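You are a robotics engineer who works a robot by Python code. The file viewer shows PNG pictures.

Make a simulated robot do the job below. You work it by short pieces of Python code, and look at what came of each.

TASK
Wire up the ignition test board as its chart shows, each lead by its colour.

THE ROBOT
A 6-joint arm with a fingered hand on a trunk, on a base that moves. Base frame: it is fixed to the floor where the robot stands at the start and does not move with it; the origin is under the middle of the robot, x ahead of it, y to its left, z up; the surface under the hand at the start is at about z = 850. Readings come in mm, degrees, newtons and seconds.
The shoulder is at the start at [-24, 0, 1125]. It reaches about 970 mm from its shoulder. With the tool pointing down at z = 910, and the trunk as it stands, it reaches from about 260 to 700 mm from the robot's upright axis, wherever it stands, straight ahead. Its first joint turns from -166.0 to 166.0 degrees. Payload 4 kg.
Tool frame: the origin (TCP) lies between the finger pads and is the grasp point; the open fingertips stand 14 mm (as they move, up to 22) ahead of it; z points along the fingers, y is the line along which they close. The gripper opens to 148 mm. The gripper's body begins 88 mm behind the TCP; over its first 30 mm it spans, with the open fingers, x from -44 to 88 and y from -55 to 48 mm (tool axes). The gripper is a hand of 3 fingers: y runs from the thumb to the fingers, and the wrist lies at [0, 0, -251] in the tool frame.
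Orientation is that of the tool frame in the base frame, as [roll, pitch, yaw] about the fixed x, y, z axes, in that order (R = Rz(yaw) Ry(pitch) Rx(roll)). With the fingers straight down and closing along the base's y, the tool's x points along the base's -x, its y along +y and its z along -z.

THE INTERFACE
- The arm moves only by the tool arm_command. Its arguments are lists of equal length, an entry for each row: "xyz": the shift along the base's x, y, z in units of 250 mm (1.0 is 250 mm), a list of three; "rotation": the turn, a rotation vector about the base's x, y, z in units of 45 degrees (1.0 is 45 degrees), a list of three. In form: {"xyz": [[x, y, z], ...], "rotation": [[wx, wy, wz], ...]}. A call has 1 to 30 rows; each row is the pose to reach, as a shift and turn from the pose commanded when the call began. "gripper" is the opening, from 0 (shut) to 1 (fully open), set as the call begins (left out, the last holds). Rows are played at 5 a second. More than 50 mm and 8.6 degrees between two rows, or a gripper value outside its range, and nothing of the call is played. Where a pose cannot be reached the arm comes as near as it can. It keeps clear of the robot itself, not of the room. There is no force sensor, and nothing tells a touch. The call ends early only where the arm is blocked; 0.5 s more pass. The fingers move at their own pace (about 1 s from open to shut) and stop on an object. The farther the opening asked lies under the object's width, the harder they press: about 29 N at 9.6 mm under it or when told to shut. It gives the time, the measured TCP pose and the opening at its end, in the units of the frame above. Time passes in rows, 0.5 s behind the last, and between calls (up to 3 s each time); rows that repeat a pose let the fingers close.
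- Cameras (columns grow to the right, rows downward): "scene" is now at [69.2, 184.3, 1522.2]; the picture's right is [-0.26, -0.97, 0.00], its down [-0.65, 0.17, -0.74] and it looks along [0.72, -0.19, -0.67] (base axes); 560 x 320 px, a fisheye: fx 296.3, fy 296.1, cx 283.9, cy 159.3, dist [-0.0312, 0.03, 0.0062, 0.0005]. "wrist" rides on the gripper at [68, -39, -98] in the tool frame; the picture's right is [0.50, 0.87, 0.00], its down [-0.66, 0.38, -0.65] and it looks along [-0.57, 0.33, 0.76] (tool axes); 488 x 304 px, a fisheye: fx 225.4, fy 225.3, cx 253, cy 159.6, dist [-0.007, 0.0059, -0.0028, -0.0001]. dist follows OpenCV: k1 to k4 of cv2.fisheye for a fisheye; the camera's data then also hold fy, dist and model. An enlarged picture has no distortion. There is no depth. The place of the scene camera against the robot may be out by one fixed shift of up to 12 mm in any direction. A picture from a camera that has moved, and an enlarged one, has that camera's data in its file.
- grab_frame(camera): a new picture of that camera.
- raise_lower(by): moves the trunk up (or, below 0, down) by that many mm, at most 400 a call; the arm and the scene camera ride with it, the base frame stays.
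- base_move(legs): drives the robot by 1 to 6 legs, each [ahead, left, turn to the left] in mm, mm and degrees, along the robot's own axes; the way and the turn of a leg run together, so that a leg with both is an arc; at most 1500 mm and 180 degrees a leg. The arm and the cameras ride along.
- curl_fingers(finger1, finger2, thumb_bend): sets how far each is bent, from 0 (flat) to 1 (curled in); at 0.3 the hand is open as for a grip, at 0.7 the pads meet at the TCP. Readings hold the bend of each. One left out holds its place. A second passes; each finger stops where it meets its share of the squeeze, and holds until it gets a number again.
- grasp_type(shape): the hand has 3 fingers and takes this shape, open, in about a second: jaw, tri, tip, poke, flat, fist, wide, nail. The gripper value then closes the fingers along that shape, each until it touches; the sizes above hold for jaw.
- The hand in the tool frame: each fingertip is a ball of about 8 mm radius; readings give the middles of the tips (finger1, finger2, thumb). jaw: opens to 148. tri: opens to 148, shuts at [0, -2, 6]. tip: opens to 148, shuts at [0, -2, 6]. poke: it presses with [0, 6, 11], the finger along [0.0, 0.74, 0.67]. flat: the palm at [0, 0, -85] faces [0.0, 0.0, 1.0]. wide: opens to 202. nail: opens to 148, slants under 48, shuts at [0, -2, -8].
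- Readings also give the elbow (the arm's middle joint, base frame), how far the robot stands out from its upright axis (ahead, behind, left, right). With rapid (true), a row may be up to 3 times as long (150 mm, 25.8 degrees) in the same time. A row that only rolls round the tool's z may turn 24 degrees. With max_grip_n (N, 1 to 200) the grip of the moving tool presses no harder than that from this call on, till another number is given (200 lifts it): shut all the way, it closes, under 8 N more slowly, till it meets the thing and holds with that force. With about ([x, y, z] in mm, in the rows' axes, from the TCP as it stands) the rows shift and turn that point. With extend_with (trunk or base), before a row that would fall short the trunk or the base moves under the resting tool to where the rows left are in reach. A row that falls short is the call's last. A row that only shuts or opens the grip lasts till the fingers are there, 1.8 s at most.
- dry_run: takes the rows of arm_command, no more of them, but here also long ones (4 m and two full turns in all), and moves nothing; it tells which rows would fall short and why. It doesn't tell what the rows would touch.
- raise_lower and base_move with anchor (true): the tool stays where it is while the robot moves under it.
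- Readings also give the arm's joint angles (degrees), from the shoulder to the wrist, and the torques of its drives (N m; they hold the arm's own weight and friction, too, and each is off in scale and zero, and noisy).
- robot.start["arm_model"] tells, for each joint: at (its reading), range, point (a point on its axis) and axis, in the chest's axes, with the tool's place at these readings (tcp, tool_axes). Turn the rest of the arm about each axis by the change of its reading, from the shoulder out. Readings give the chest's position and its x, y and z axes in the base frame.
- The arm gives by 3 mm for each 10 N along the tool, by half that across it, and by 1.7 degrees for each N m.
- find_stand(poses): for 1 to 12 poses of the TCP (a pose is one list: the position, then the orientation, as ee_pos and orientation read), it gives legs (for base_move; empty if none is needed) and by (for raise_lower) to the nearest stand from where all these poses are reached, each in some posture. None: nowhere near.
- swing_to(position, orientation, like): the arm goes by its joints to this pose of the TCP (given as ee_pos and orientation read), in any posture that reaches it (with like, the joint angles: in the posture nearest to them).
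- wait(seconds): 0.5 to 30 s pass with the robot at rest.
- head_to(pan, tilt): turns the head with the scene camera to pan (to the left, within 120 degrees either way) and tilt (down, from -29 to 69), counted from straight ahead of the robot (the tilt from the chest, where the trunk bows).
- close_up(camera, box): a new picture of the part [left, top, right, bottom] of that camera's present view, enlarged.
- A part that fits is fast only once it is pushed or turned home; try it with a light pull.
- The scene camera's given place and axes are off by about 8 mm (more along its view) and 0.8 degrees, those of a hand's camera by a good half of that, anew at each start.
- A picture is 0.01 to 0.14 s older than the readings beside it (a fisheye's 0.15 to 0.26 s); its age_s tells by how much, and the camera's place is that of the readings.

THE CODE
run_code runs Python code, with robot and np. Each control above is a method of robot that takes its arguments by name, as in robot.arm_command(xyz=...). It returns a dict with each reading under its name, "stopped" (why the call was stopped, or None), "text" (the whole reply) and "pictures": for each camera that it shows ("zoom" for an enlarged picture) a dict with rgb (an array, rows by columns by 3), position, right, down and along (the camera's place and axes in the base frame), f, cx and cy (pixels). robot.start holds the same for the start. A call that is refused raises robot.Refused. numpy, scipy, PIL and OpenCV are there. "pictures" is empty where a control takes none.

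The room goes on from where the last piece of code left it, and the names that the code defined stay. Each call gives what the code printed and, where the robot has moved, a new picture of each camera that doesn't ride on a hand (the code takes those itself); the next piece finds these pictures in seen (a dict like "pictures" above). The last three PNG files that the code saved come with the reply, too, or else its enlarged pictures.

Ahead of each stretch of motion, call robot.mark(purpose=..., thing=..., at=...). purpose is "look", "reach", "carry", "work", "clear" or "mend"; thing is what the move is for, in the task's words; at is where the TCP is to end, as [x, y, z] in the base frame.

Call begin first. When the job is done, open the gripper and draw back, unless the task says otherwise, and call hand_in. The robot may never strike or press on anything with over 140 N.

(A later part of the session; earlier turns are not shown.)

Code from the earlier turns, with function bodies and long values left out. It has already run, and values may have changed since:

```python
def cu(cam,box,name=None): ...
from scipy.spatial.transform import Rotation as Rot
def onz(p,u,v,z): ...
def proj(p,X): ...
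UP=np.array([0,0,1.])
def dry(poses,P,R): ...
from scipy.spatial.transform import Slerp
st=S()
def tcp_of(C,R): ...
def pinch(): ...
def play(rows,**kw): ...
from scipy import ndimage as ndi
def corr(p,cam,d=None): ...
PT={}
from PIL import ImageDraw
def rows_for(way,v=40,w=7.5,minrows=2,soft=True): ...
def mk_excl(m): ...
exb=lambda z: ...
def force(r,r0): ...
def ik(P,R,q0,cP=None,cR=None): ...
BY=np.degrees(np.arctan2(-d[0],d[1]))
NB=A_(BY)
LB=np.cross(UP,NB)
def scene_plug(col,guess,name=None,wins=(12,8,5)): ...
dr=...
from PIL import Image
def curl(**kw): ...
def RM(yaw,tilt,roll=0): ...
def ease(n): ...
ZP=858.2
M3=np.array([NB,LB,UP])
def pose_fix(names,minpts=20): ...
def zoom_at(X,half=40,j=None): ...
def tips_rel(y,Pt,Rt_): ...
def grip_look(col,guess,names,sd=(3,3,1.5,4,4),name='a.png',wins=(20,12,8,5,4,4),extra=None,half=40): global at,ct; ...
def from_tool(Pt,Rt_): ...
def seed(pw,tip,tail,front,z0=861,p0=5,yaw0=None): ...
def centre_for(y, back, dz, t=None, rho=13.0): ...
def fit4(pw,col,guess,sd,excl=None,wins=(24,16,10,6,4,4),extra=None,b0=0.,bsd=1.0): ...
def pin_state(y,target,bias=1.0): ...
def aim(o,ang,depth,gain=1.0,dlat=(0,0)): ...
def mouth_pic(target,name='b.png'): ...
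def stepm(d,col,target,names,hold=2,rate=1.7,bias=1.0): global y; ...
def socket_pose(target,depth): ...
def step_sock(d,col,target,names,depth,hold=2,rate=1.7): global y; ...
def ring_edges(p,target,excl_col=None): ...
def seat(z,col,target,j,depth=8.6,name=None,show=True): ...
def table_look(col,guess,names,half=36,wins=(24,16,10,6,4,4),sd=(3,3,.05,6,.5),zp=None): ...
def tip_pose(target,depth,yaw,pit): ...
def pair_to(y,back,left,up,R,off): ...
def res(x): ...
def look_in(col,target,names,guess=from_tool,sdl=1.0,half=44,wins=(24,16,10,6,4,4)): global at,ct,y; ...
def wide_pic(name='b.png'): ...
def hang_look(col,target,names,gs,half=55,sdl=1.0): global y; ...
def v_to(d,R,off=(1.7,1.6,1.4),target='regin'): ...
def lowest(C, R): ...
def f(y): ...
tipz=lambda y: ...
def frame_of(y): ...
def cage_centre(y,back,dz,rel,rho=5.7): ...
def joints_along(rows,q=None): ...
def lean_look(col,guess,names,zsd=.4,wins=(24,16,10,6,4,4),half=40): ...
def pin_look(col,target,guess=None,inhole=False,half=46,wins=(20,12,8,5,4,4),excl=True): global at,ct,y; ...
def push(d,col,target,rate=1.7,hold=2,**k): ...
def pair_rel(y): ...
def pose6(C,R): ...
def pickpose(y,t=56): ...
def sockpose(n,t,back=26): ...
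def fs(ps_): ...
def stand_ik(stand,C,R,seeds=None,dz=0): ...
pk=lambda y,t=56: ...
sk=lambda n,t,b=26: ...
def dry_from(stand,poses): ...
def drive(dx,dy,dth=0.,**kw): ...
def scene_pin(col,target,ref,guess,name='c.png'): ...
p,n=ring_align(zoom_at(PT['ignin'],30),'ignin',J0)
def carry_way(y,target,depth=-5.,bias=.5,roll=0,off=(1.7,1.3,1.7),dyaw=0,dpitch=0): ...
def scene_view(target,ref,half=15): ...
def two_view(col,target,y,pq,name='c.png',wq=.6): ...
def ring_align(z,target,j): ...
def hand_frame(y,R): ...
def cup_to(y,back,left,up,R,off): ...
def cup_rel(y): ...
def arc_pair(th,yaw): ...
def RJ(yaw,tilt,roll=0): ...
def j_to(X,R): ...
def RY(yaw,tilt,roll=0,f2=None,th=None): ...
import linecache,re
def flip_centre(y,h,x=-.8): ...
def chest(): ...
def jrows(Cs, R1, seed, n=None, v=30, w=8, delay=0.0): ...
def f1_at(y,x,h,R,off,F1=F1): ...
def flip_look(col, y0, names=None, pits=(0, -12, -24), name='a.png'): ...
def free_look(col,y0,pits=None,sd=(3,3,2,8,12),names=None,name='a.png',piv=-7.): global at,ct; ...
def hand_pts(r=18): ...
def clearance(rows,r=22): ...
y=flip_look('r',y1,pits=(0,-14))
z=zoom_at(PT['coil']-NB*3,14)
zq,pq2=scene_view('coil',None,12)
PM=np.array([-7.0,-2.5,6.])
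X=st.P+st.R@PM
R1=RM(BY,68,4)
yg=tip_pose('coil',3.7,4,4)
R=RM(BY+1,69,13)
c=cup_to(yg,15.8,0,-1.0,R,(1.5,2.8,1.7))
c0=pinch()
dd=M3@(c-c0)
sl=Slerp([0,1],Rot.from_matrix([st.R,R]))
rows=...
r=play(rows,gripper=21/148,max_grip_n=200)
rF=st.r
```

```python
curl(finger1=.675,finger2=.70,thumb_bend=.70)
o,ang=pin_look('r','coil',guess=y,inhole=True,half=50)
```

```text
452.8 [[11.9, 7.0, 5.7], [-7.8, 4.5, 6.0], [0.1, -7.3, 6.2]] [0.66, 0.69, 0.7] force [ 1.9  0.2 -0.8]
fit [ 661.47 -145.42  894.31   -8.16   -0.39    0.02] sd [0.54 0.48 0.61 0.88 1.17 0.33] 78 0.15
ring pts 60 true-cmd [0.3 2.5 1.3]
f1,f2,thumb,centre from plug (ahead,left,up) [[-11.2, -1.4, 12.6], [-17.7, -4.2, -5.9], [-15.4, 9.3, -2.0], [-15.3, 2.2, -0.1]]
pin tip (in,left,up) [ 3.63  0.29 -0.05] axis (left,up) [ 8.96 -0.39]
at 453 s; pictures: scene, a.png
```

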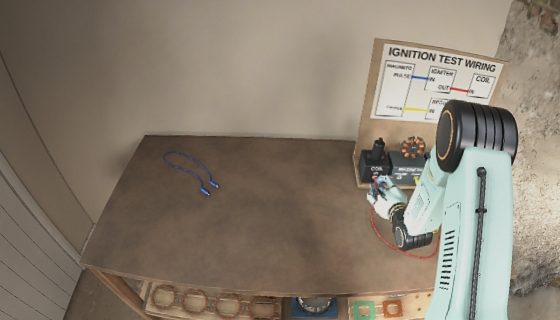

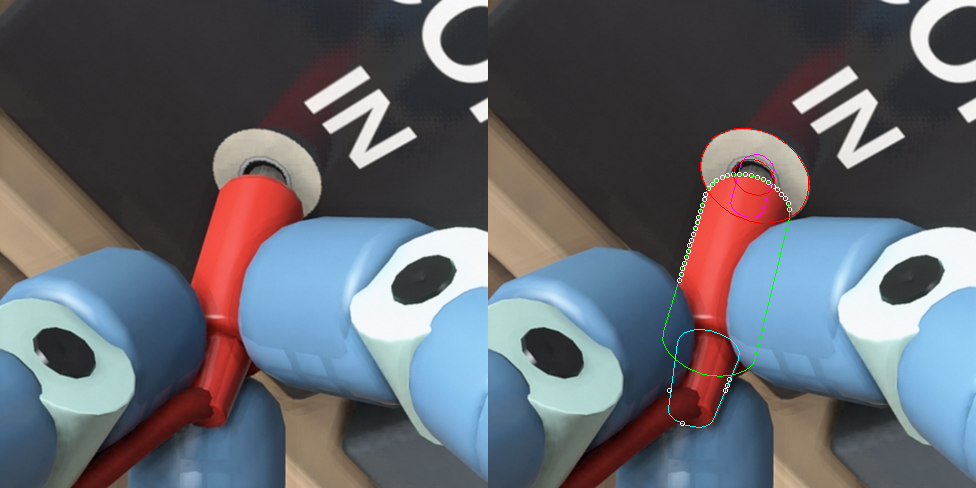

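```python
P0=st.P.copy(); ds=[(1.0,1.5,-.1),(2.4,2.9,-.3),(4,3.8,-.4),(5.6,4.2,-.4),(7,4.4,-.4),(7,4.4,-.4),(7,4.4,-.4)]
r=play([(P0+M3.T@np.array(d_),st.R) for d_ in ds]); print('force',force(r,rF))
o,ang=pin_look('r','coil',guess=tip_pose('coil',5.8,4,0),inhole=True,half=50,wins=(24,16,10,6,4,4))
```

```text
t 454.4 rows 7 pinch cmd [ 653.6 -141.2  892.7] meas-cmd [-3.   2.3 -0.6] rot err [-0.1  0.2 -0. ] tips [[12.2, 6.9, 7.8], [-7.8, 4.5, 6.0], [-0.5, -7.5, 4.8]] [0.65, 0.69, 0.69]
force [11.4  1.4  0.8]
fit [ 663.75 -143.8   894.73  -14.11   -1.65   -0.04] sd [0.49 0.48 0.58 0.74 0.96 0.35] 79 0.35
ring pts 38 true-cmd [-2.   2.2  2. ]
f1,f2,thumb,centre from plug (ahead,left,up) [[-6.1, -0.5, 11.9], [-14.0, -4.2, -6.4], [-14.6, 9.4, -2.5], [-12.3, 2.4, -0.5]]
pin tip (in,left,up) [ 5.55  0.29 -0.11] axis (left,up) [ 3.01 -1.65]
at 454 s; pictures: scene, a.png
```

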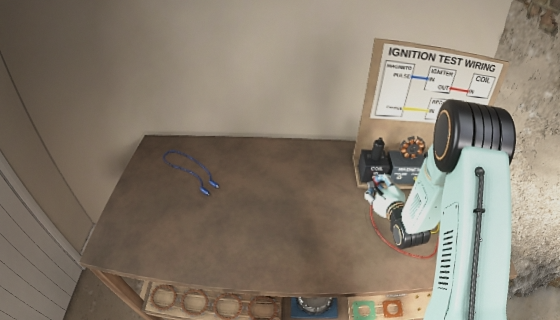

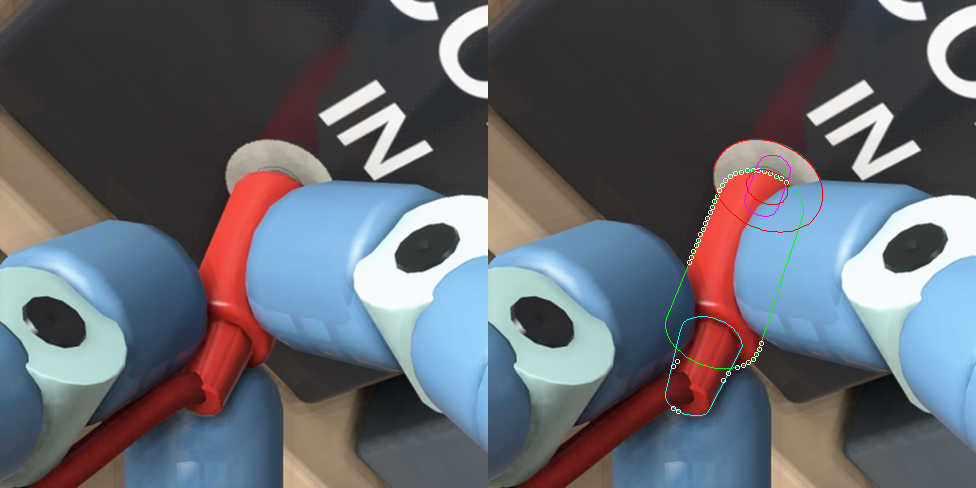

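```python
o,ang=push((5,0,0),'r','coil',half=50,guess=tip_pose('coil',8.6,1,0),wins=(24,16,10,6,4,4))
```

```text
t 455.8 rows 5 pinch cmd [ 658.4 -142.7  892.7] meas-cmd [-6.4  1.7 -1.2] rot err [0.  0.3 0. ] tips [[10.3, 9.6, 4.2], [-8.3, 3.8, 7.2], [0.1, -9.8, 6.8]] [0.68, 0.69, 0.7]
force [13.5 -0.2  1.9] lag [-6.6 -0.3 -1.2]
fit [ 667.29 -144.21  894.18  -15.7     0.14    0.08] sd [0.44 0.41 0.51 0.65 0.93 0.36] 94 0.34
ring pts 28 true-cmd [-4.4  2.3  2. ]
f1,f2,thumb,centre from plug (ahead,left,up) [[-10.0, -4.6, 12.8], [-14.1, -4.5, -6.4], [-14.2, 10.9, -2.3], [-13.3, 1.5, 0.5]]
pin tip (in,left,up) [9.09 0.33 0.02] axis (left,up) [1.42 0.14]
at 456 s; pictures: scene, a.png
```

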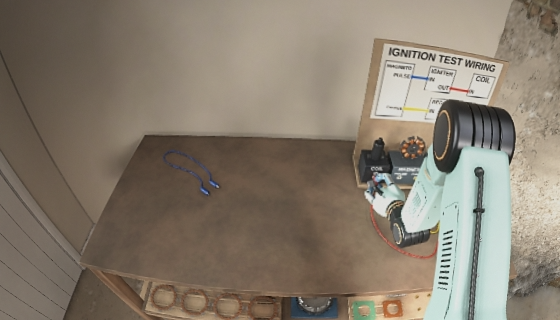

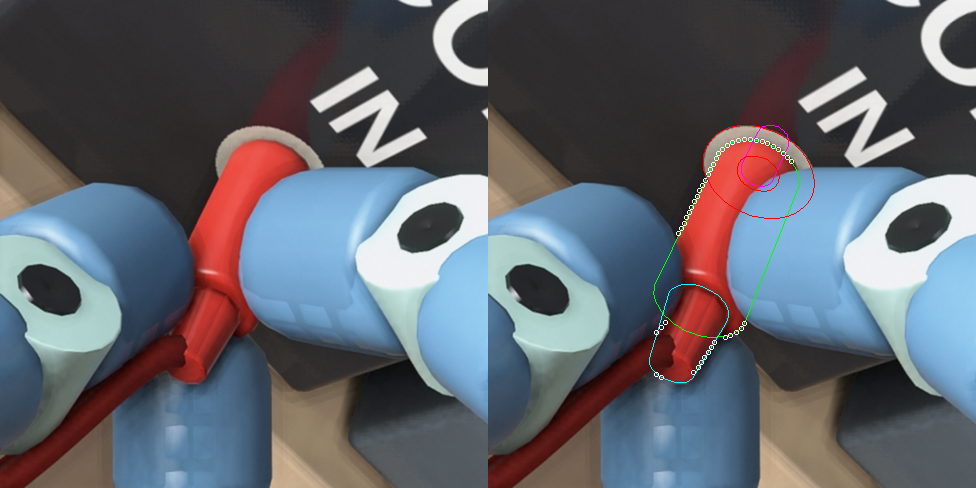

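```python
p0=pinch(); R1=RM(BY+4,58,4); c1=p0-NB*30+UP*28
r=play([(st.P+NB*1.2,st.R),(st.P+NB*1.2,st.R),(st.P-NB*3,st.R),(st.P-NB*6.8,st.R)])
robot.mark(purpose='clear',thing='red lead plug in coil IN',at=list(map(float,tcp_of(c1,R1))))
r=play([(st.P,st.R)]+rows_for([(p0-NB*14+UP*13,st.R),(c1,R1)],12,5)+[(tcp_of(c1,R1),R1)],gripper=30/148)
j=pose_fix(['pulse']); z=zoom_at(PT['coil']-15*NB,30); x,im=seat(z,'r','coil',j,name='a.png'); wide_pic()
za=cu('scene',[140,130,240,215],'c.png')
```

```text
t 457.1 rows 4 pinch cmd [ 651.9 -140.7  892.7] meas-cmd [-0.   0.6 -0.9] rot err [-0.1  0.1 -0.1] tips [[12.2, 5.0, 6.3], [-8.7, 5.3, 6.6], [0.2, -8.6, 5.8]] [0.67, 0.68, 0.7]
t 459.9 rows 10 pinch cmd [ 629.7 -133.8  920.7] meas-cmd [-0.2 -0.3  0.6] rot err [0.2 0.4 0.1] tips [[20.0, 12.4, 6.4], [-20.2, 10.5, 6.5], [-0.8, -23.2, 5.7]] [0.62, 0.62, 0.62]
seen [('pulse', 60)]
pose error [ 1.61 -1.85 -0.32  0.09  0.1  -0.01] rms 0.13
coil depth,left,up,yaw,pitch,bias [ 8.94  0.01 -0.    0.82 -2.64  0.33] ring pts 49
at 460 s; pictures: scene, a.png, b.png, c.png
```

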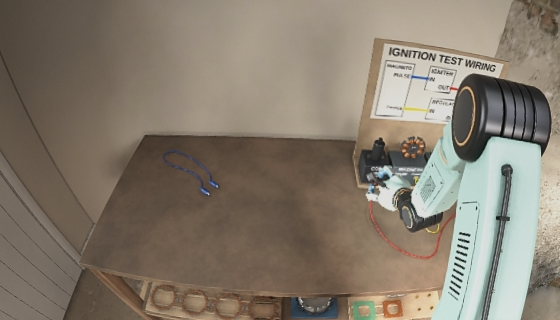

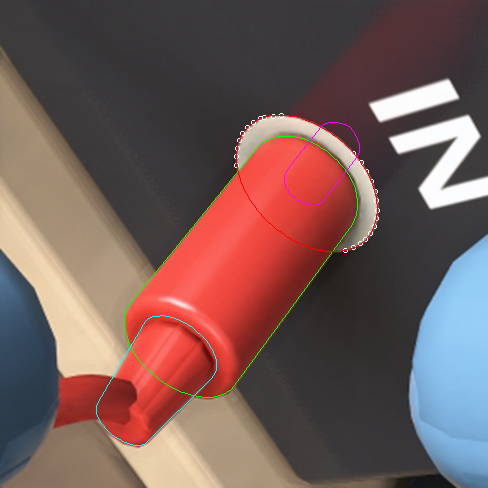

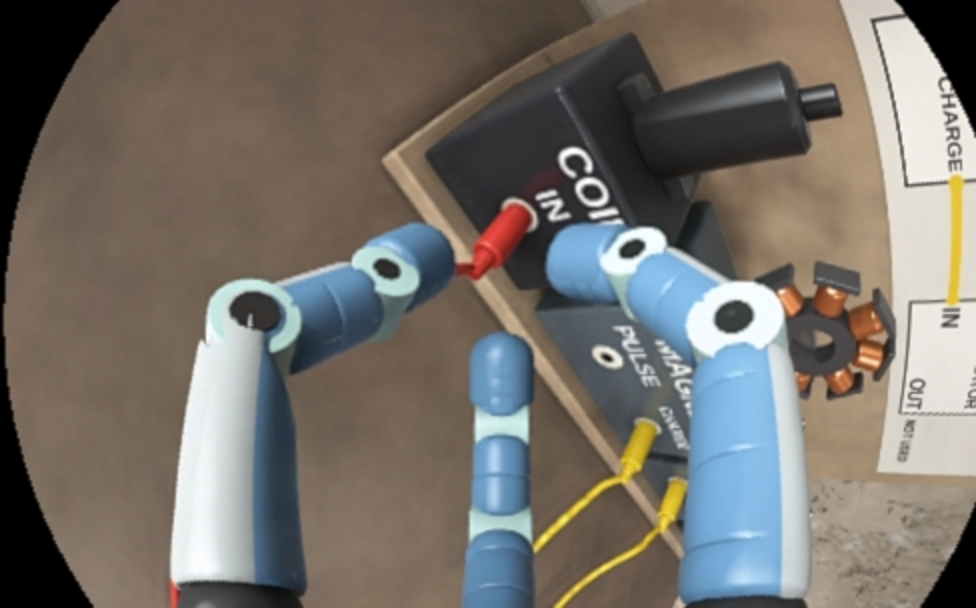

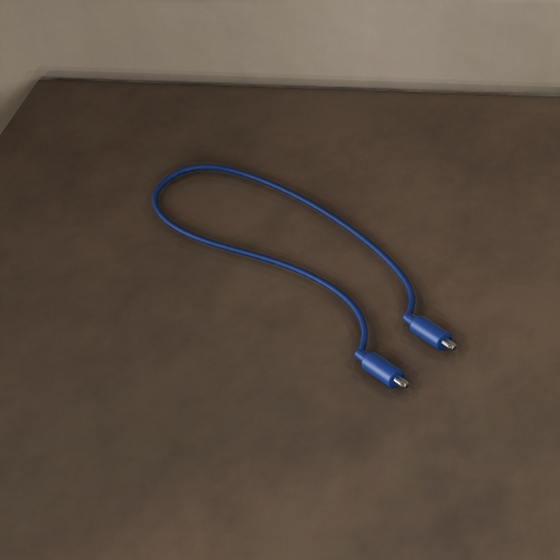

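```python
bA=scene_plug('b',np.r_[807.9,340.7,ZP,-141.5,0],'a.png'); bB=scene_plug('b',np.r_[783.1,372,ZP,-141.5,0])
cP,cR=chest(); print(st.r['robot x, y, heading'],cP)
def ik_at(dxy,C,R,seed,dz=0):
    c=cP+np.r_[dxy,dz]; W=tcp_of(C,R)-251*R[:,2]; az=np.degrees(np.arctan2(*(W-c)[[1,0]]))
    q,e=ik(tcp_of(C,R),R,[-az,55,0,60,*seed],c,cR); return q.round().astype(int).tolist()+[e]
b0=np.array(st.r['robot x, y, heading'][:2])
for v in (430,480,540,600):
    s=(55*NB+v*LB)[:2]; print(v,s)
    for t in (6.5,22,35):
        print('   ',t,ik_at(s-b0,flip_centre(bA,12),RM(bA[3],t),(-10,65,170)))
```

```text
scene fit [ 807.3  340.1  858.2 -141.5   -0.2] 0.25
scene fit [ 782.6  371.3  858.2 -141.3   -0.4] 0.43
[83.8, 110.6, -0.0] [  30.8  107.4 1129.3]
430 [179.1 394.8]
    6.5 [3, 57, 0, 54, -4, 66, 201, 0.0]
    22 [-1, 78, 0, 12, -14, 99, 202, 2.4]
    35 [-3, 80, 0, 12, -21, 103, 203, 30.1]
480 [193.9 442.5]
    6.5 [7, 55, 0, 59, -4, 64, 197, 0.0]
    22 [3, 69, 0, 31, -14, 89, 201, 0.0]
    35 [0, 80, 0, 12, -22, 103, 200, 19.8]
540 [211.5 499.9]
    6.5 [12, 54, 0, 62, -4, 61, 191, 0.0]
    22 [8, 65, 0, 40, -15, 83, 197, 0.0]
    35 [5, 80, 0, 12, -24, 103, 195, 10.1]
600 [229.2 557.2]
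    6.5 [17, 53, 0, 63, -4, 60, 186, 0.0]
    22 [13, 63, 0, 45, -16, 79, 193, 0.0]
    35 [10, 81, 0, 12, -25, 103, 191, 3.5]
at 460 s; pictures: a.png
```

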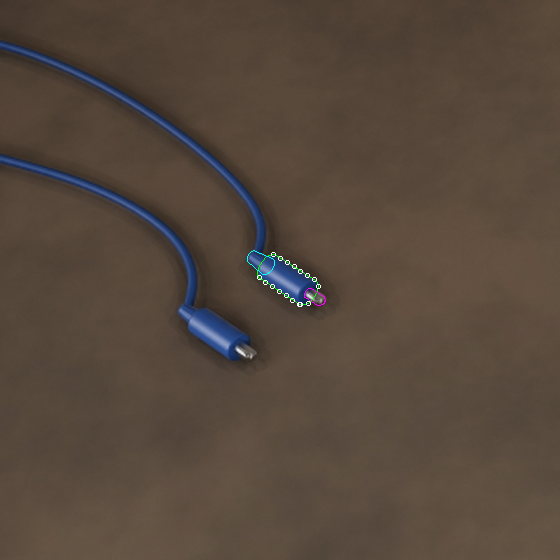

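```python
for v in (700,740,780):
    s=(55*NB+v*LB)[:2]; print(v,s)
    for t,h in ((6.5,-141.5),(6.5,-136),(22,-115),(30,-100)):
        print('   ',t,h,ik_at(s-b0,flip_centre(bA,12),RM(h,t),(-10,65,170)))
robot.mark(purpose='look',thing='free floor on the way to the blue lead',at=list(map(float,st.P)))
r=robot.head_to(pan=62,tilt=48); st.r=r
p=r['pictures']['scene']; im=Image.fromarray(p['rgb']).resize((1120,640),Image.BICUBIC)
from PIL import ImageDraw
dr=ImageDraw.Draw(im); s=(55*NB+760*LB)
for rad,colr in ((355,'red'),):
    pts=[tuple(2*np.array(proj(corr(p,'s'),s+np.array([rad*np.cos(t),rad*np.sin(t),0])))) for t in np.linspace(0,2*np.pi,60)]; dr.line(pts,fill=colr)
im.save('a.png')
```

```text
700 [258.6 652.8]
    6.5 -141.5 [26, 55, 0, 60, -3, 61, 177, 0.0]
    6.5 -136 [26, 55, 0, 61, -3, 60, 172, 0.0]
    22 -115 [20, 55, 0, 63, -23, 59, 168, 0.0]
    30 -100 [17, 51, 0, 73, -37, 51, 168, 0.0]
740 [270.4 691. ]
    6.5 -141.5 [30, 57, 0, 57, -3, 62, 173, 0.0]
    6.5 -136 [30, 56, 0, 58, -3, 61, 168, 0.0]
    22 -115 [23, 55, 0, 62, -22, 58, 164, 0.0]
    30 -100 [21, 52, 0, 73, -37, 49, 164, 0.0]
780 [282.2 729.2]
    6.5 -141.5 [33, 59, 0, 52, -2, 64, 170, 0.0]
    6.5 -136 [33, 58, 0, 54, -2, 63, 164, 0.0]
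    22 -115 [27, 56, 0, 60, -22, 58, 160, 0.0]
    30 -100 [24, 52, 0, 72, -36, 47, 161, 0.0]
Traceback (most recent call last):
  File "code358", line 7, in <module>
    p=r['pictures']['scene']; im=Image.fromarray(p['rgb']).resize((1120,640),Image.BICUBIC)
      ~~~~~~~~~~~~~^^^^^^^^^
KeyError: 'scene'
at 462 s; pictures: scene
```

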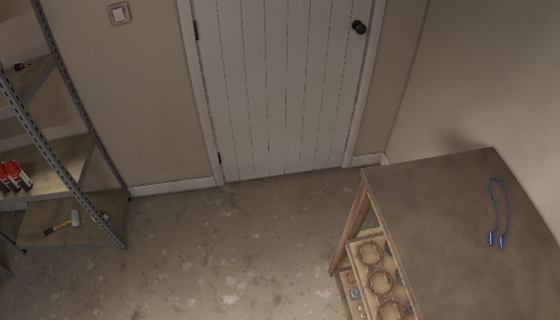

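```python
p=corr(seen['scene'],'s')
for uv in ((130,197),(222,185),(340,168),(125,247)): X_=onz(p,*uv,0); print(uv,round(X_@NB),round(X_@LB))
print(st.r['stands out'],st.r['head pan, tilt'])
```

```text
Traceback (most recent call last):
  File "code359", line 2, in <module>
    for uv in ((130,197),(222,185),(340,168),(125,247)): X_=onz(p,*uv,0); print(uv,round(X_@NB),round(X_@LB))
                                                            ~~~^^^^^^^^^
  File "code5", line 13, in onz
    o,d=ray(p,u,v); return o+d*(z-o[2])/d[2]
        ~~~^^^^^^^
TypeError: 'numpy.ndarray' object is not callable
at 462 s; pictures: none, as the robot has not moved
```

```python
import ast
def restore(name):
    for k in sorted([k for k in linecache.cache if re.match(r'code\d+',k)],key=lambda k:-int(k[4:])):
        src=''.join(linecache.cache[k][2])
        try: tree=ast.parse(src)
        except Exception: continue
        for n in tree.body:
            if isinstance(n,ast.FunctionDef) and n.name==name:
                exec(ast.get_source_segment(src,n),globals()); return k
print(restore('ray'))
for uv in ((130,197),(222,185),(340,168),(125,247)): X_=onz(p,*uv,0); print(uv,round(X_@NB),round(X_@LB))
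print(st.r['stands out'],st.r['head pan, tilt'])
```

```text
code5
(130, 197) -853 1605
(222, 185) -195 1610
(340, 168) 609 1614
(125, 247) -842 1222
[567.0, 278.0, 415.0, 289.0] [62.0, 48.0]
at 462 s; pictures: none, as the robot has not moved
```

```python
S1=(54*NB+795*LB)[:2]; b0=np.array(st.r['robot x, y, heading'][:2]); dS=np.r_[S1-b0,0]
TF=6.5; Rf=RM(-141.5,TF); cH=flip_centre(bA,36); cT=cH-dS-NB*85+UP*50; c0=pinch(); print(cT@NB,cT@LB,cT[2])
rows,Q=jrows([c0-NB*45+UP*18-LB*15,cT],Rf,(-2,55,168),v=40,w=8.2); print(len(rows),Q[-1].round(),clearance(rows))
d=dry(rows,st.P,st.R); print(d['text'].split('\n')[0]); assert 'every row' in d['text'] and min(clearance(rows))>20
robot.mark(purpose='reach',thing='blue lead, first plug',at=list(map(float,tcp_of(flip_centre(bA,8),Rf))))
r=play(rows,gripper=18/148,max_grip_n=9)
st.r=robot.head_to(pan=-32,tilt=42)
r=drive(dS[0],dS[1])
bA=scene_plug('b',bA,'a.png',wins=(20,12,8,5))
```

```text
580.437032877064 -101.2739520995095 938.0
21 [ 37.  40.   0.  78.  -2.  57. 166.] [35, 44, 54, 63, 71, 77, 83, 88, 93, 97, 92, 87, 83, 79, 76, 73, 69, 63, 59, 57, 56]
every row is in reach
t 466.2 rows 21 pinch cmd [ 524.9 -267.7  938. ] meas-cmd [ 2.2  0.6 -0.3] rot err [-0.1 -0.  -0.3] tips [[15.1, 7.6, 5.7], [-14.8, 8.3, 6.0], [-0.2, -17.5, 5.5]] [0.65, 0.65, 0.65]
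None 474.2 [290.8, 736.5, 0.4] chest moved [201.8 629.4   0.3]
read-pred [ 2.   1.9 -0.8] [-0.2 -0.1  0.4]
scene fit [ 809.   339.3  858.2 -142.2   -0.1] 0.21
at 474 s; pictures: scene, a.png
```

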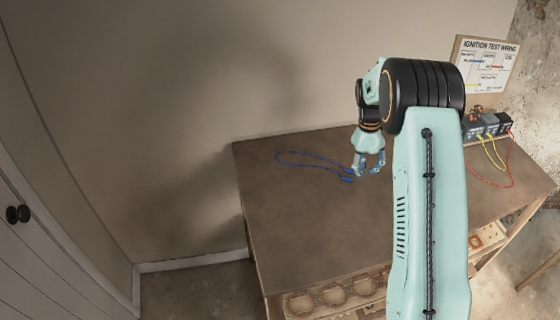

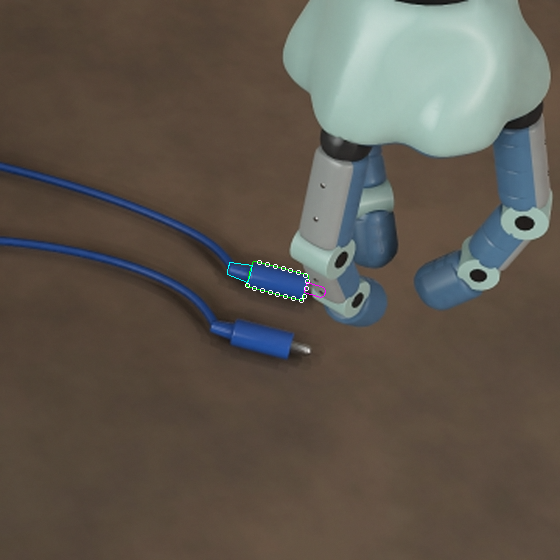

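```python
st.R=Rot.from_rotvec([0,0,.4],degrees=True).as_matrix()@st.R; st.P=st.P+np.array([1.0,1.2,0])
Rf=RM(-141.7,TF); cH=flip_centre(np.r_[808.5,339.6,ZP,-141.7],36); c0=pinch()
rows=rows_for([(c0+(cH-c0)*[.65,.65,.35],Rf),(cH,Rf)],30,6); print(joints_along(rows)[-1])
r=play(rows)
curl(finger1=.61); rF=st.r
z=zoom_at(bA[:3],36); Image.fromarray(z['rgb']).save('a.png'); wide_pic()
```

```text
[34, 58, 0, 50, -2, 67, 169, 0.0]
t 475.8 rows 7 pinch cmd [809.1 340.1 888. ] meas-cmd [-1.1  0.6 -0.8] rot err [-0.1  0.1 -0.1] tips [[15.1, 7.6, 5.7], [-14.8, 8.3, 6.0], [-0.2, -17.5, 5.5]] [0.65, 0.65, 0.65]
476.6 [[19.9, 12.2, 6.5], [-14.8, 8.3, 6.0], [-0.2, -17.5, 5.5]] [0.62, 0.65, 0.65] force [-2.   0.6 10.1]
at 477 s; pictures: scene, a.png, b.png
```

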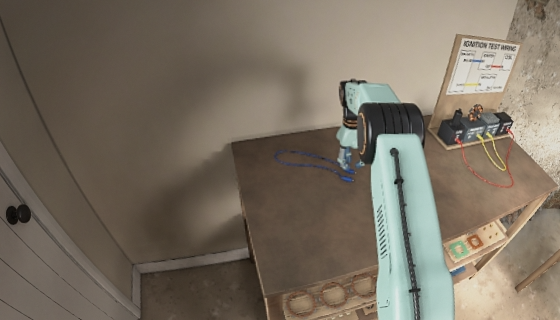

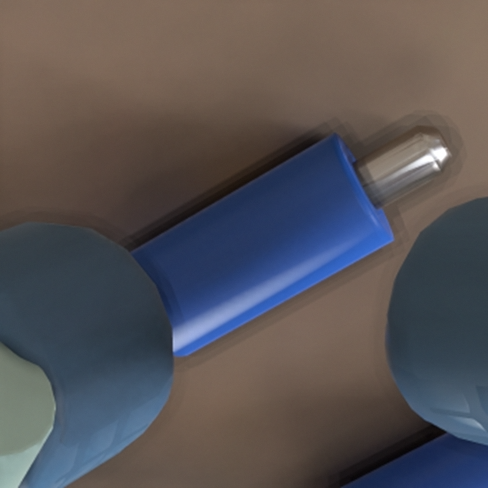

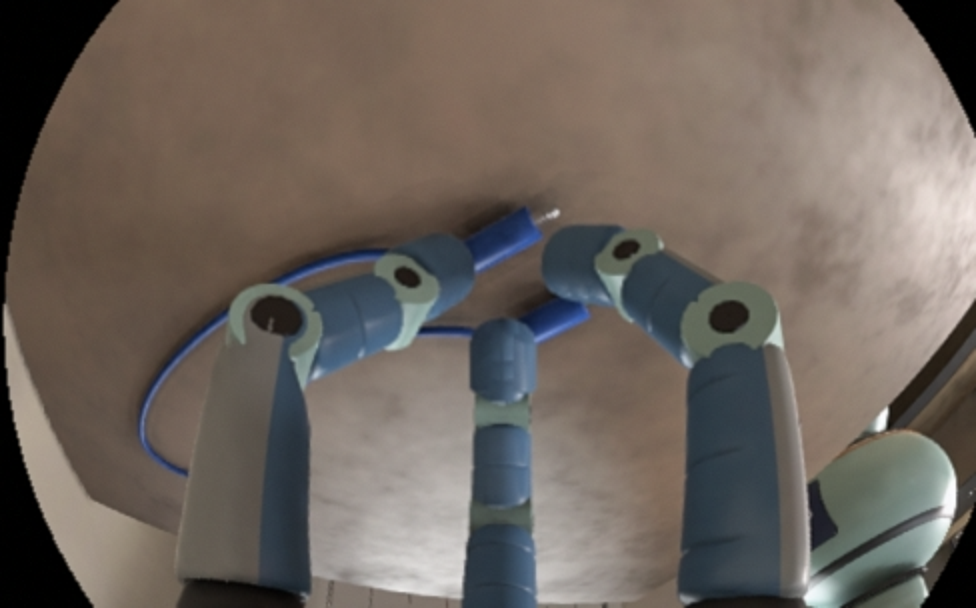

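```python
def chan(z,col):
    I=z['rgb'].astype(np.float32)
    if col=='B': return np.maximum(2*(I[...,2]-1.2*I[...,1]),-60)+30
    return {'y':I[...,1]*.5+I[...,0]*.5-I[...,2],'r':I[...,0]-I[...,1]*.5-I[...,2]*.5,'b':I[...,2]-I[...,0]}[col]
def fingermask(p,grow=6):
    I=ndi.gaussian_filter(p['rgb'].astype(float),(1.2,1.2,0)); R_,G_,B_=I[...,0],I[...,1],I[...,2]
    m=(B_-R_>12)&((G_-R_)>.42*(B_-R_)); m=ndi.binary_opening(m,iterations=5)
    return ndi.binary_dilation(m,iterations=grow)
exb_red=exb; exb=lambda z:mk_excl(fingermask(z,6))
I=z['rgb']; print([I[v,u].tolist() for u,v in ((260,220),(300,265),(200,325),(100,300),(450,300),(130,400))])
yB,d=table_look('B',np.r_[bA[:4],0],None,wins=(40,24,16,10,6,4,4))
m=fingermask(st.z); Image.fromarray(np.where(m[...,None],st.z['rgb']//2+np.array([100,0,0],np.uint8),st.z['rgb']).astype(np.uint8)).save('b.png')
```

```text
[[39, 56, 96], [85, 110, 173], [144, 160, 207], [53, 64, 76], [50, 63, 71], [70, 94, 118]]
true-cmd [ 0.5  0.4 -0.8] meas-cmd [-1.2  0.2 -0.7]
fit [ 808.44  338.4   858.2  -143.83   -3.53    0.36] sd [0.11 0.09 0.05 1.21 2.46 0.21] 198 0.28
f1,f2,thumb,centre from plug (ahead,left,up) [[19.1, -0.6, 32.4], [-11.9, -15.7, 27.3], [-13.4, 13.9, 27.7], [-4.0, -0.8, 28.8]]
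at 477 s; pictures: a.png, b.png
```

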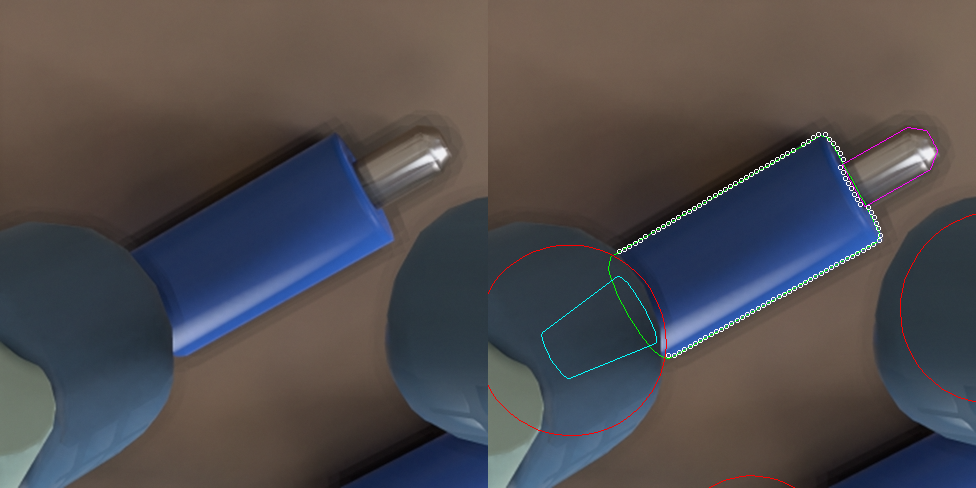

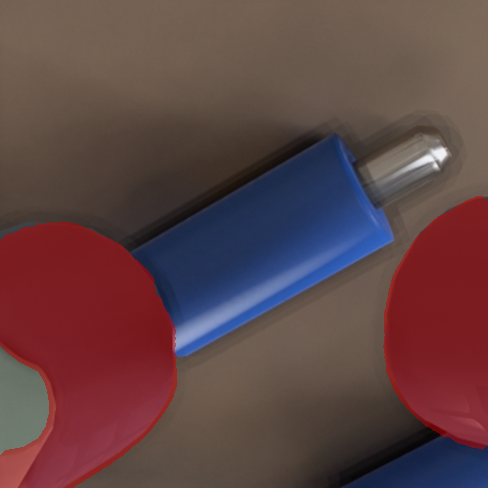

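```python
exb=lambda z:mk_excl(fingermask(z,10))
yB[3]=-142.3; yB[4]=0
a,l,u_=frame_of(yB); Rf=RM(-141.3,TF,0); off=st.Pt-st.P; off[2]=0; F1=np.array([20.9,11.9,6.3])
w1=f1_at(yB,22.4,20,Rf,off,F1); w2=f1_at(yB,22.4,10.9,Rf,off,F1); print(w2[0])
rows=rows_for([w1],8,5,minrows=3,soft=False); P1=rows[-1][0]; P2=tcp_of(*w2); rows+=[(P1+(P2-P1)*s_,Rf) for s_ in (.38,.7,1,1,1)]
r=play(rows,max_grip_n=1); print(force(r,rF))
y=flip_look('B',yB,pits=(0,-14))
```

```text
[808.7 339.5 860.5]
t 479.0 rows 11 pinch cmd [808.7 339.5 860.5] meas-cmd [-0.1 -0.1  1.6] rot err [-0.2  0.  -0.1] tips [[21.9, 13.1, 5.6], [-14.8, 8.3, 6.0], [-0.2, -17.5, 5.5]] [0.61, 0.65, 0.65]
[ 0.2 -0.1 -1.2]
true-cmd [ 0.3 -0.4 -1.2]
fit [ 809.67  338.79  859.88 -141.94   -8.22    0.34] sd [0.06 0.21 0.31 0.35 0.5  0.32] 241 0.28
fit [ 809.67  338.77  859.91 -141.94   -8.22    0.31] sd [0.07 0.21 0.29 0.6  0.91 0.31] 242 0.29
best [ 809.7  338.8  859.9 -141.9   -8.2]
f1,f2,thumb,centre from plug (ahead,left,up) [[25.1, -0.7, 6.3], [-7.7, -15.3, -2.9], [-8.4, 14.3, -2.4], [0.5, -0.6, -0.6]]
at 479 s; pictures: scene, a.png
```

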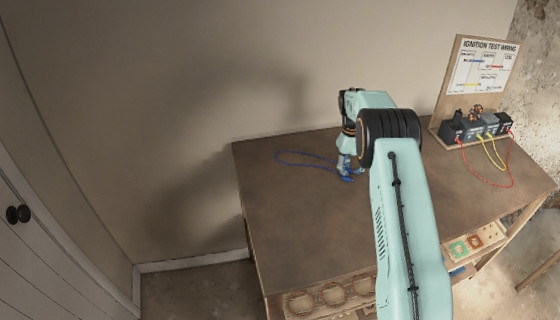

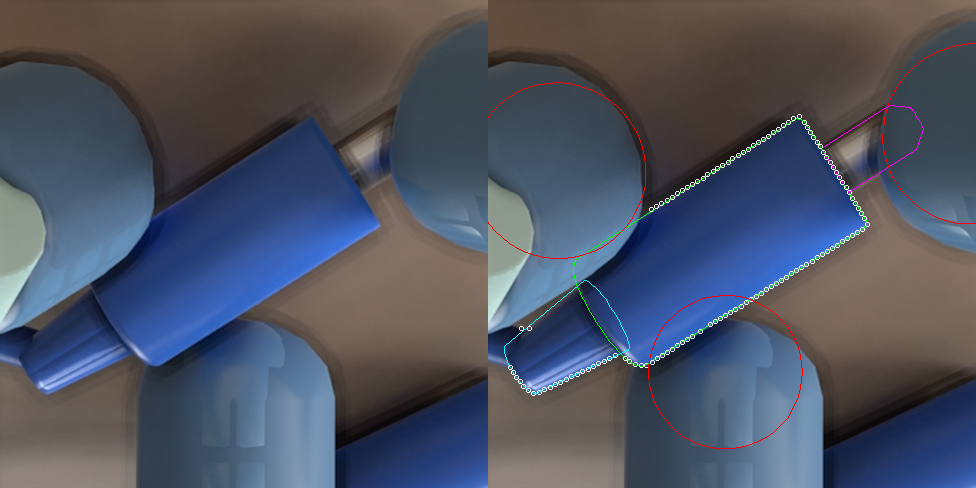

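```python
P0=st.P.copy(); sh=-a*2.5+l*.5
rows=[(P0+UP*3.2,st.R),(P0+UP*5+sh*.6,st.R),(P0+UP*4.6+sh,st.R),(P0+UP*2.2+sh,st.R),(P0-UP*.2+sh,st.R),(P0-UP*.2+sh,st.R),(P0-UP*.2+sh,st.R)]
r=play(rows); print(force(r,rF))
y=flip_look('B',y,pits=(-8,-16))
```

```text
t 480.8 rows 7 pinch cmd [811.  340.6 860.3] meas-cmd [-0.2  0.9  0.4] rot err [-0.2  0.  -0.1] tips [[21.5, 12.4, 6.5], [-14.8, 8.3, 6.0], [-0.2, -17.5, 5.5]] [0.61, 0.65, 0.65]
[ 0.2  0.1 -0.5]
true-cmd [ 0.6 -0.3 -0.9]
fit [ 810.77  339.2   861.73 -142.58  -13.91   -0.01] sd [0.07 0.25 0.37 0.62 0.94 0.25] 246 0.38
fit [ 810.77  339.2   861.74 -142.59  -13.92   -0.01] sd [0.07 0.25 0.37 0.62 0.94 0.25] 246 0.38
best [ 810.8  339.2  861.7 -142.6  -13.9]
f1,f2,thumb,centre from plug (ahead,left,up) [[22.9, 0.2, 5.7], [-8.3, -15.1, -5.5], [-9.4, 14.5, -5.2], [-0.5, -0.3, -2.5]]
at 481 s; pictures: scene, a.png
```

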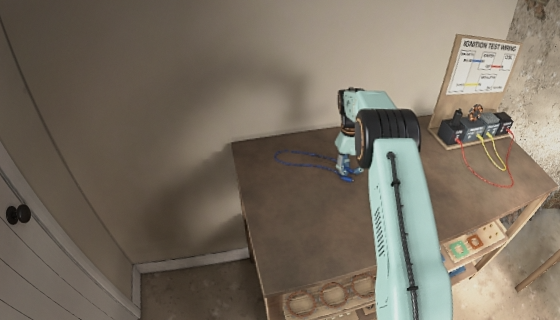

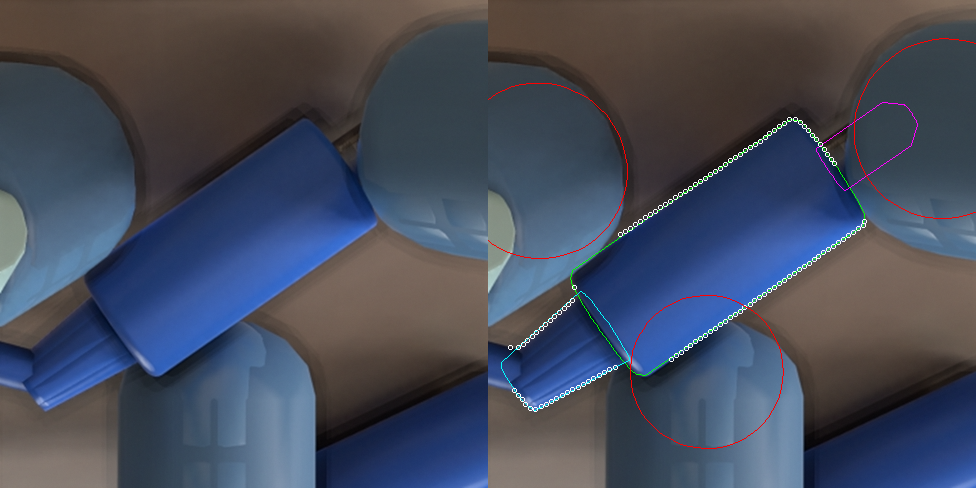

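```python
curl(finger2=.673,thumb_bend=.673)
tp=np.array(st.r['fingertips']); gap=np.linalg.norm(tp[1]-tp[2]); print('gap',gap)
PM=np.array([-6.2,-3.6,6.]); X=st.P+st.R@PM
Rc=RM(-127,26,0); sl=Slerp([0,1],Rot.from_matrix([st.R,Rc])); rows=[]
for s_ in (.1,.32,.56,.78,.94,1,1):
    R=sl(s_).as_matrix(); rows.append((X+UP*(6.5*s_)-R@PM,R))
J=np.array(joints_along(rows)); print(J[:,3:7].T)
d=dry(rows,st.P,st.R); print(d['text'].split('\n')[0])
if gap<27 and 'every row' in d['text']:
    r=play(rows); rF=st.r
    y3=free_look('B',np.r_[y[:3]+UP*8,-128,0],(0,-12,-24))
else: y1=flip_look('B',y,pits=(-14,))
```

```text
482.1 [[21.5, 12.4, 6.5], [-14.8, 8.3, 6.0], [0.4, -15.4, 6.2]] [0.61, 0.65, 0.66] force [ 0.2  0.1 -0.6]
gap 28.156171614763256
[[ 49.  48.  48.  47.  47.  47.  47.]
 [ -4.  -9. -14. -19. -22. -24. -24.]
 [ 66.  67.  68.  69.  70.  70.  70.]
 [169. 169. 170. 170. 170. 170. 170.]]
every row is in reach
true-cmd [ 0.6 -0.3 -1. ]
fit [ 810.27  339.95  862.05 -140.14  -15.59   -0.  ] sd [0.07 0.25 0.36 0.63 0.96 0.25] 228 0.41
best [ 810.3  339.9  862.  -140.1  -15.6]
f1,f2,thumb,centre from plug (ahead,left,up) [[22.9, 0.1, 6.0], [-8.6, -13.8, -6.3], [-6.8, 14.3, -5.8], [-0.3, 0.6, -2.9]]
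at 482 s; pictures: scene, a.png
```

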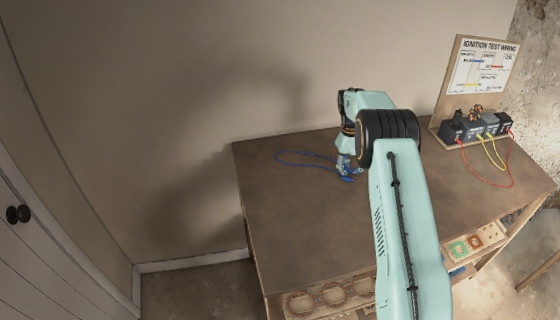

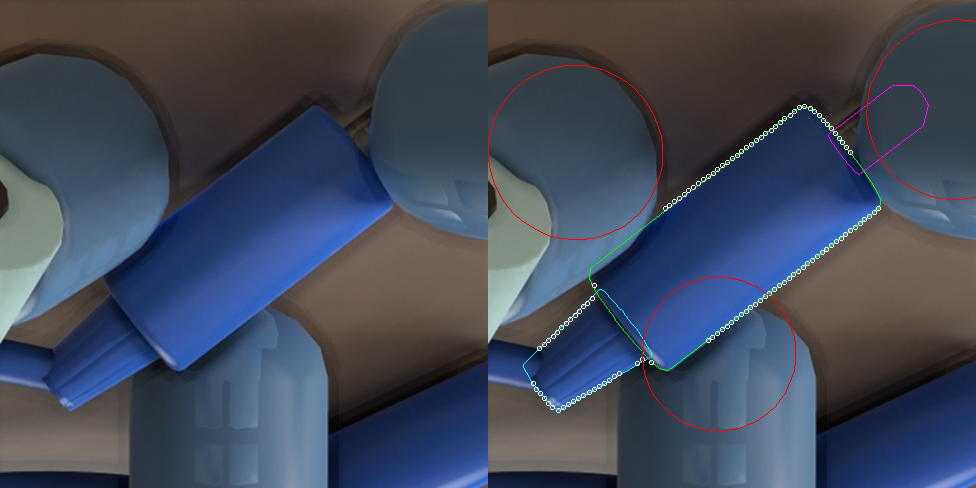

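```python
r=play([(st.P+UP*.3,st.R)],max_grip_n=3)
curl(finger2=.673,thumb_bend=.673)
tp=np.array(st.r['fingertips']); gap=np.linalg.norm(tp[1]-tp[2]); print('gap',gap)
y1=flip_look('B',y1,pits=(-14,))
```

```text
t 482.9 rows 1 pinch cmd [811.  340.6 860.6] meas-cmd [-1.5 -0.1 -0.3] rot err [-0.1 -0.  -0.1] tips [[21.5, 12.4, 6.5], [-13.5, 8.9, 6.1], [0.5, -12.5, 5.5]] [0.61, 0.65, 0.68]
484.2 [[21.5, 12.4, 6.5], [-12.2, 8.2, 5.8], [0.2, -14.3, 5.9]] [0.61, 0.67, 0.67] force [-0.1 -0.  -1.2]
gap 25.690854403853525
true-cmd [-0.7 -0.5 -1.1]
fit [ 809.28  338.49  862.19 -138.    -15.15   -0.2 ] sd [0.09 0.37 0.53 0.67 1.08 0.4 ] 206 0.43
best [ 809.3  338.5  862.2 -138.   -15.2]
f1,f2,thumb,centre from plug (ahead,left,up) [[22.1, -2.1, 5.6], [-7.9, -13.5, -5.6], [-7.0, 12.2, -5.4], [-1.1, -0.7, -3.1]]
at 484 s; pictures: scene, a.png
```

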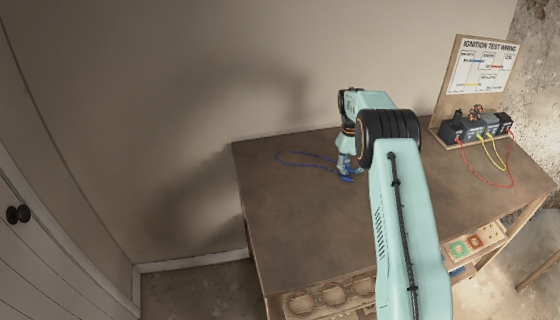

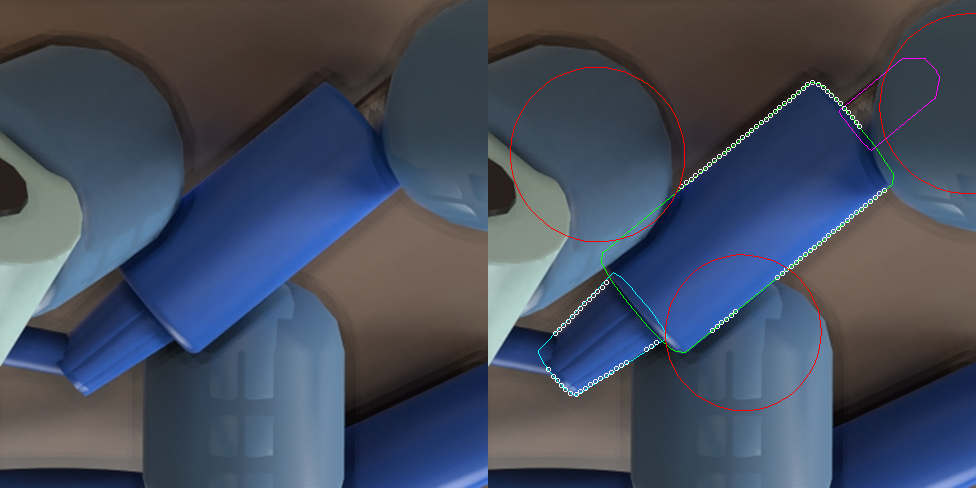

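```python
X=st.P+st.R@PM; sl=Slerp([0,1],Rot.from_matrix([st.R,Rc])); rows=[]
for s_ in (.1,.32,.56,.78,.94,1,1):
    R=sl(s_).as_matrix(); rows.append((X+UP*(6.5*s_)-R@PM,R))
r=play(rows,max_grip_n=1); rF=st.r
y3=free_look('B',np.r_[y1[:3]+UP*8,-128,0],(0,-12,-24))
```

```text
t 485.8 rows 7 pinch cmd [812.7 339.9 869.4] meas-cmd [-0.7 -0.4 -0.2] rot err [-0.2 -0.3 -0.2] tips [[21.5, 12.4, 6.5], [-12.8, 7.8, 6.9], [-0.1, -16.2, 6.3]] [0.61, 0.66, 0.66]
true-cmd [-1.  -0.2 -0.1]
fit [ 812.55  338.75  872.78 -123.06    3.79   -0.23] sd [0.32 0.22 0.64 0.7  1.11 0.43] 219 0.43
fit [ 812.55  338.74  872.79 -123.03    3.81   -0.24] sd [0.33 0.22 0.65 0.71 1.13 0.43] 221 0.44
fit [ 812.53  338.76  872.74 -123.09    3.73   -0.21] sd [0.31 0.21 0.62 0.69 1.11 0.41] 220 0.43
best [ 812.5  338.7  872.8 -123.1    3.8]
f1,f2,thumb,centre from plug (ahead,left,up) [[22.3, -3.0, 5.5], [-8.0, -14.1, -7.0], [-7.3, 13.1, -6.8], [-0.8, -1.4, -3.4]]
rel tilt 22.1
at 486 s; pictures: scene, a.png
```

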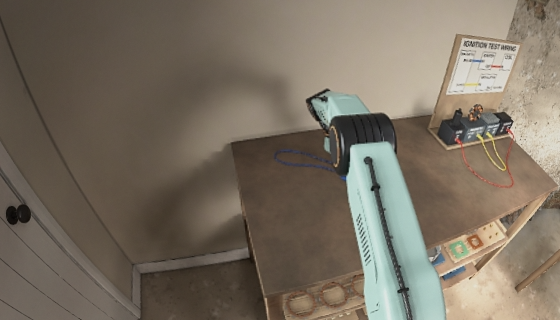

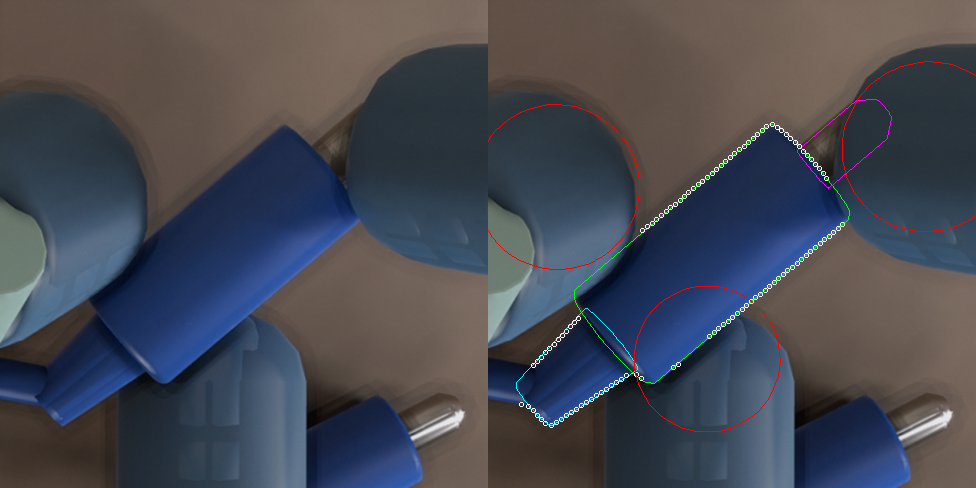

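```python
X=st.P+st.R@PM; Rc=RM(-105,39,0); sl=Slerp([0,1],Rot.from_matrix([st.R,Rc])); rows=[]
for s_ in (.1,.32,.56,.78,.94,1,1):
    R=sl(s_).as_matrix(); rows.append((X-UP*(3.3*s_)-R@PM,R))
J=np.array(joints_along(rows)); print(J[:,3:7].T); d=dry(rows,st.P,st.R); print(d['text'].split('\n')[0]); assert 'every row' in d['text']
r=play(rows); rF=st.r
y3=free_look('B',np.r_[from_tool(st.P+(st.Pt-X+st.R@PM)*0,st.R)],(14,0,-12))
```

```text
[[ 49.  54.  58.  62.  65.  66.  66.]
 [-26. -30. -35. -40. -44. -46. -46.]
 [ 68.  65.  61.  58.  56.  55.  55.]
 [170. 170. 170. 171. 172. 172. 172.]]
every row is in reach
t 487.4 rows 7 pinch cmd [815.1 339.7 867.5] meas-cmd [ 0.2 -0.5 -0.8] rot err [-0.  -0.1  0.1] tips [[21.5, 12.4, 6.5], [-12.1, 7.8, 6.9], [-0.3, -16.9, 5.7]] [0.61, 0.66, 0.66]
true-cmd [ 0.9 -1.1 -0.2]
fit [ 814.2   336.59  866.98 -118.77   -2.79   -0.17] sd [0.58 0.11 0.85 0.95 1.71 0.45] 210 0.23
fit [ 814.22  336.6   867.01 -118.78   -2.79   -0.18] sd [0.59 0.11 0.87 0.95 1.72 0.46] 212 0.24
fit [ 814.21  336.59  867.   -118.82   -2.86   -0.17] sd [0.55 0.11 0.81 0.9  1.63 0.43] 212 0.24
best [ 814.2  336.6  867.  -118.8   -2.9]
f1,f2,thumb,centre from plug (ahead,left,up) [[15.9, 5.2, 16.3], [-3.4, -13.1, -4.7], [-12.3, 12.8, -5.5], [-2.3, 0.4, 0.2]]
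rel tilt 40.3
at 487 s; pictures: scene, a.png
```

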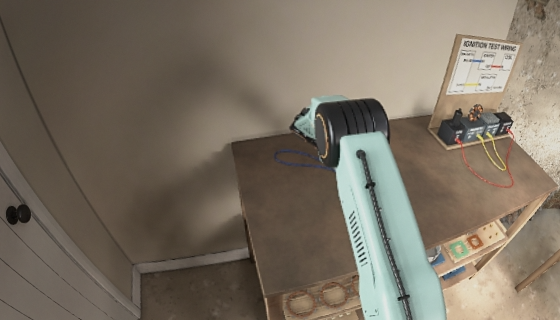

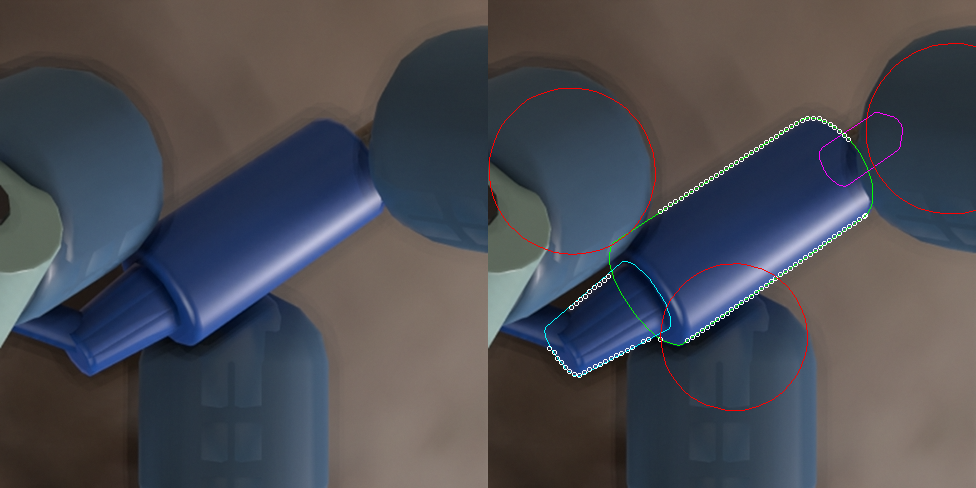

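```python
X=st.P+st.R@PM; print(st.r['joint angles'])
for t in (39,35,31):
    for h in (-115,-119):
        print(t,h,[ (ro,ik(X-RM(h,t,ro)@PM,RM(h,t,ro),st.r['joint angles'])[0][[3,4,5,6]].round().astype(int).tolist()) for ro in (0,-6,-12)])
wide_pic()
```

```text
[22.3, 56.2, 0.0, 66.8, -45.8, 54.6, 172.3]
39 -115 [(0, [56, -41, 65, 174]), (-6, [46, -38, 73, 166]), (-12, [31, -36, 84, 157])]
39 -119 [(0, [51, -39, 69, 175]), (-6, [40, -36, 78, 167]), (-12, [12, -35, 94, 154])]
35 -115 [(0, [57, -36, 63, 171]), (-6, [46, -34, 72, 163]), (-12, [31, -32, 84, 155])]
35 -119 [(0, [53, -35, 67, 172]), (-6, [41, -32, 77, 165]), (-12, [12, -31, 94, 153])]
31 -115 [(0, [57, -32, 61, 167]), (-6, [46, -29, 71, 161]), (-12, [30, -28, 84, 153])]
31 -119 [(0, [53, -31, 65, 169]), (-6, [41, -28, 76, 162]), (-12, [12, -27, 94, 152])]
at 487 s; pictures: b.png
```

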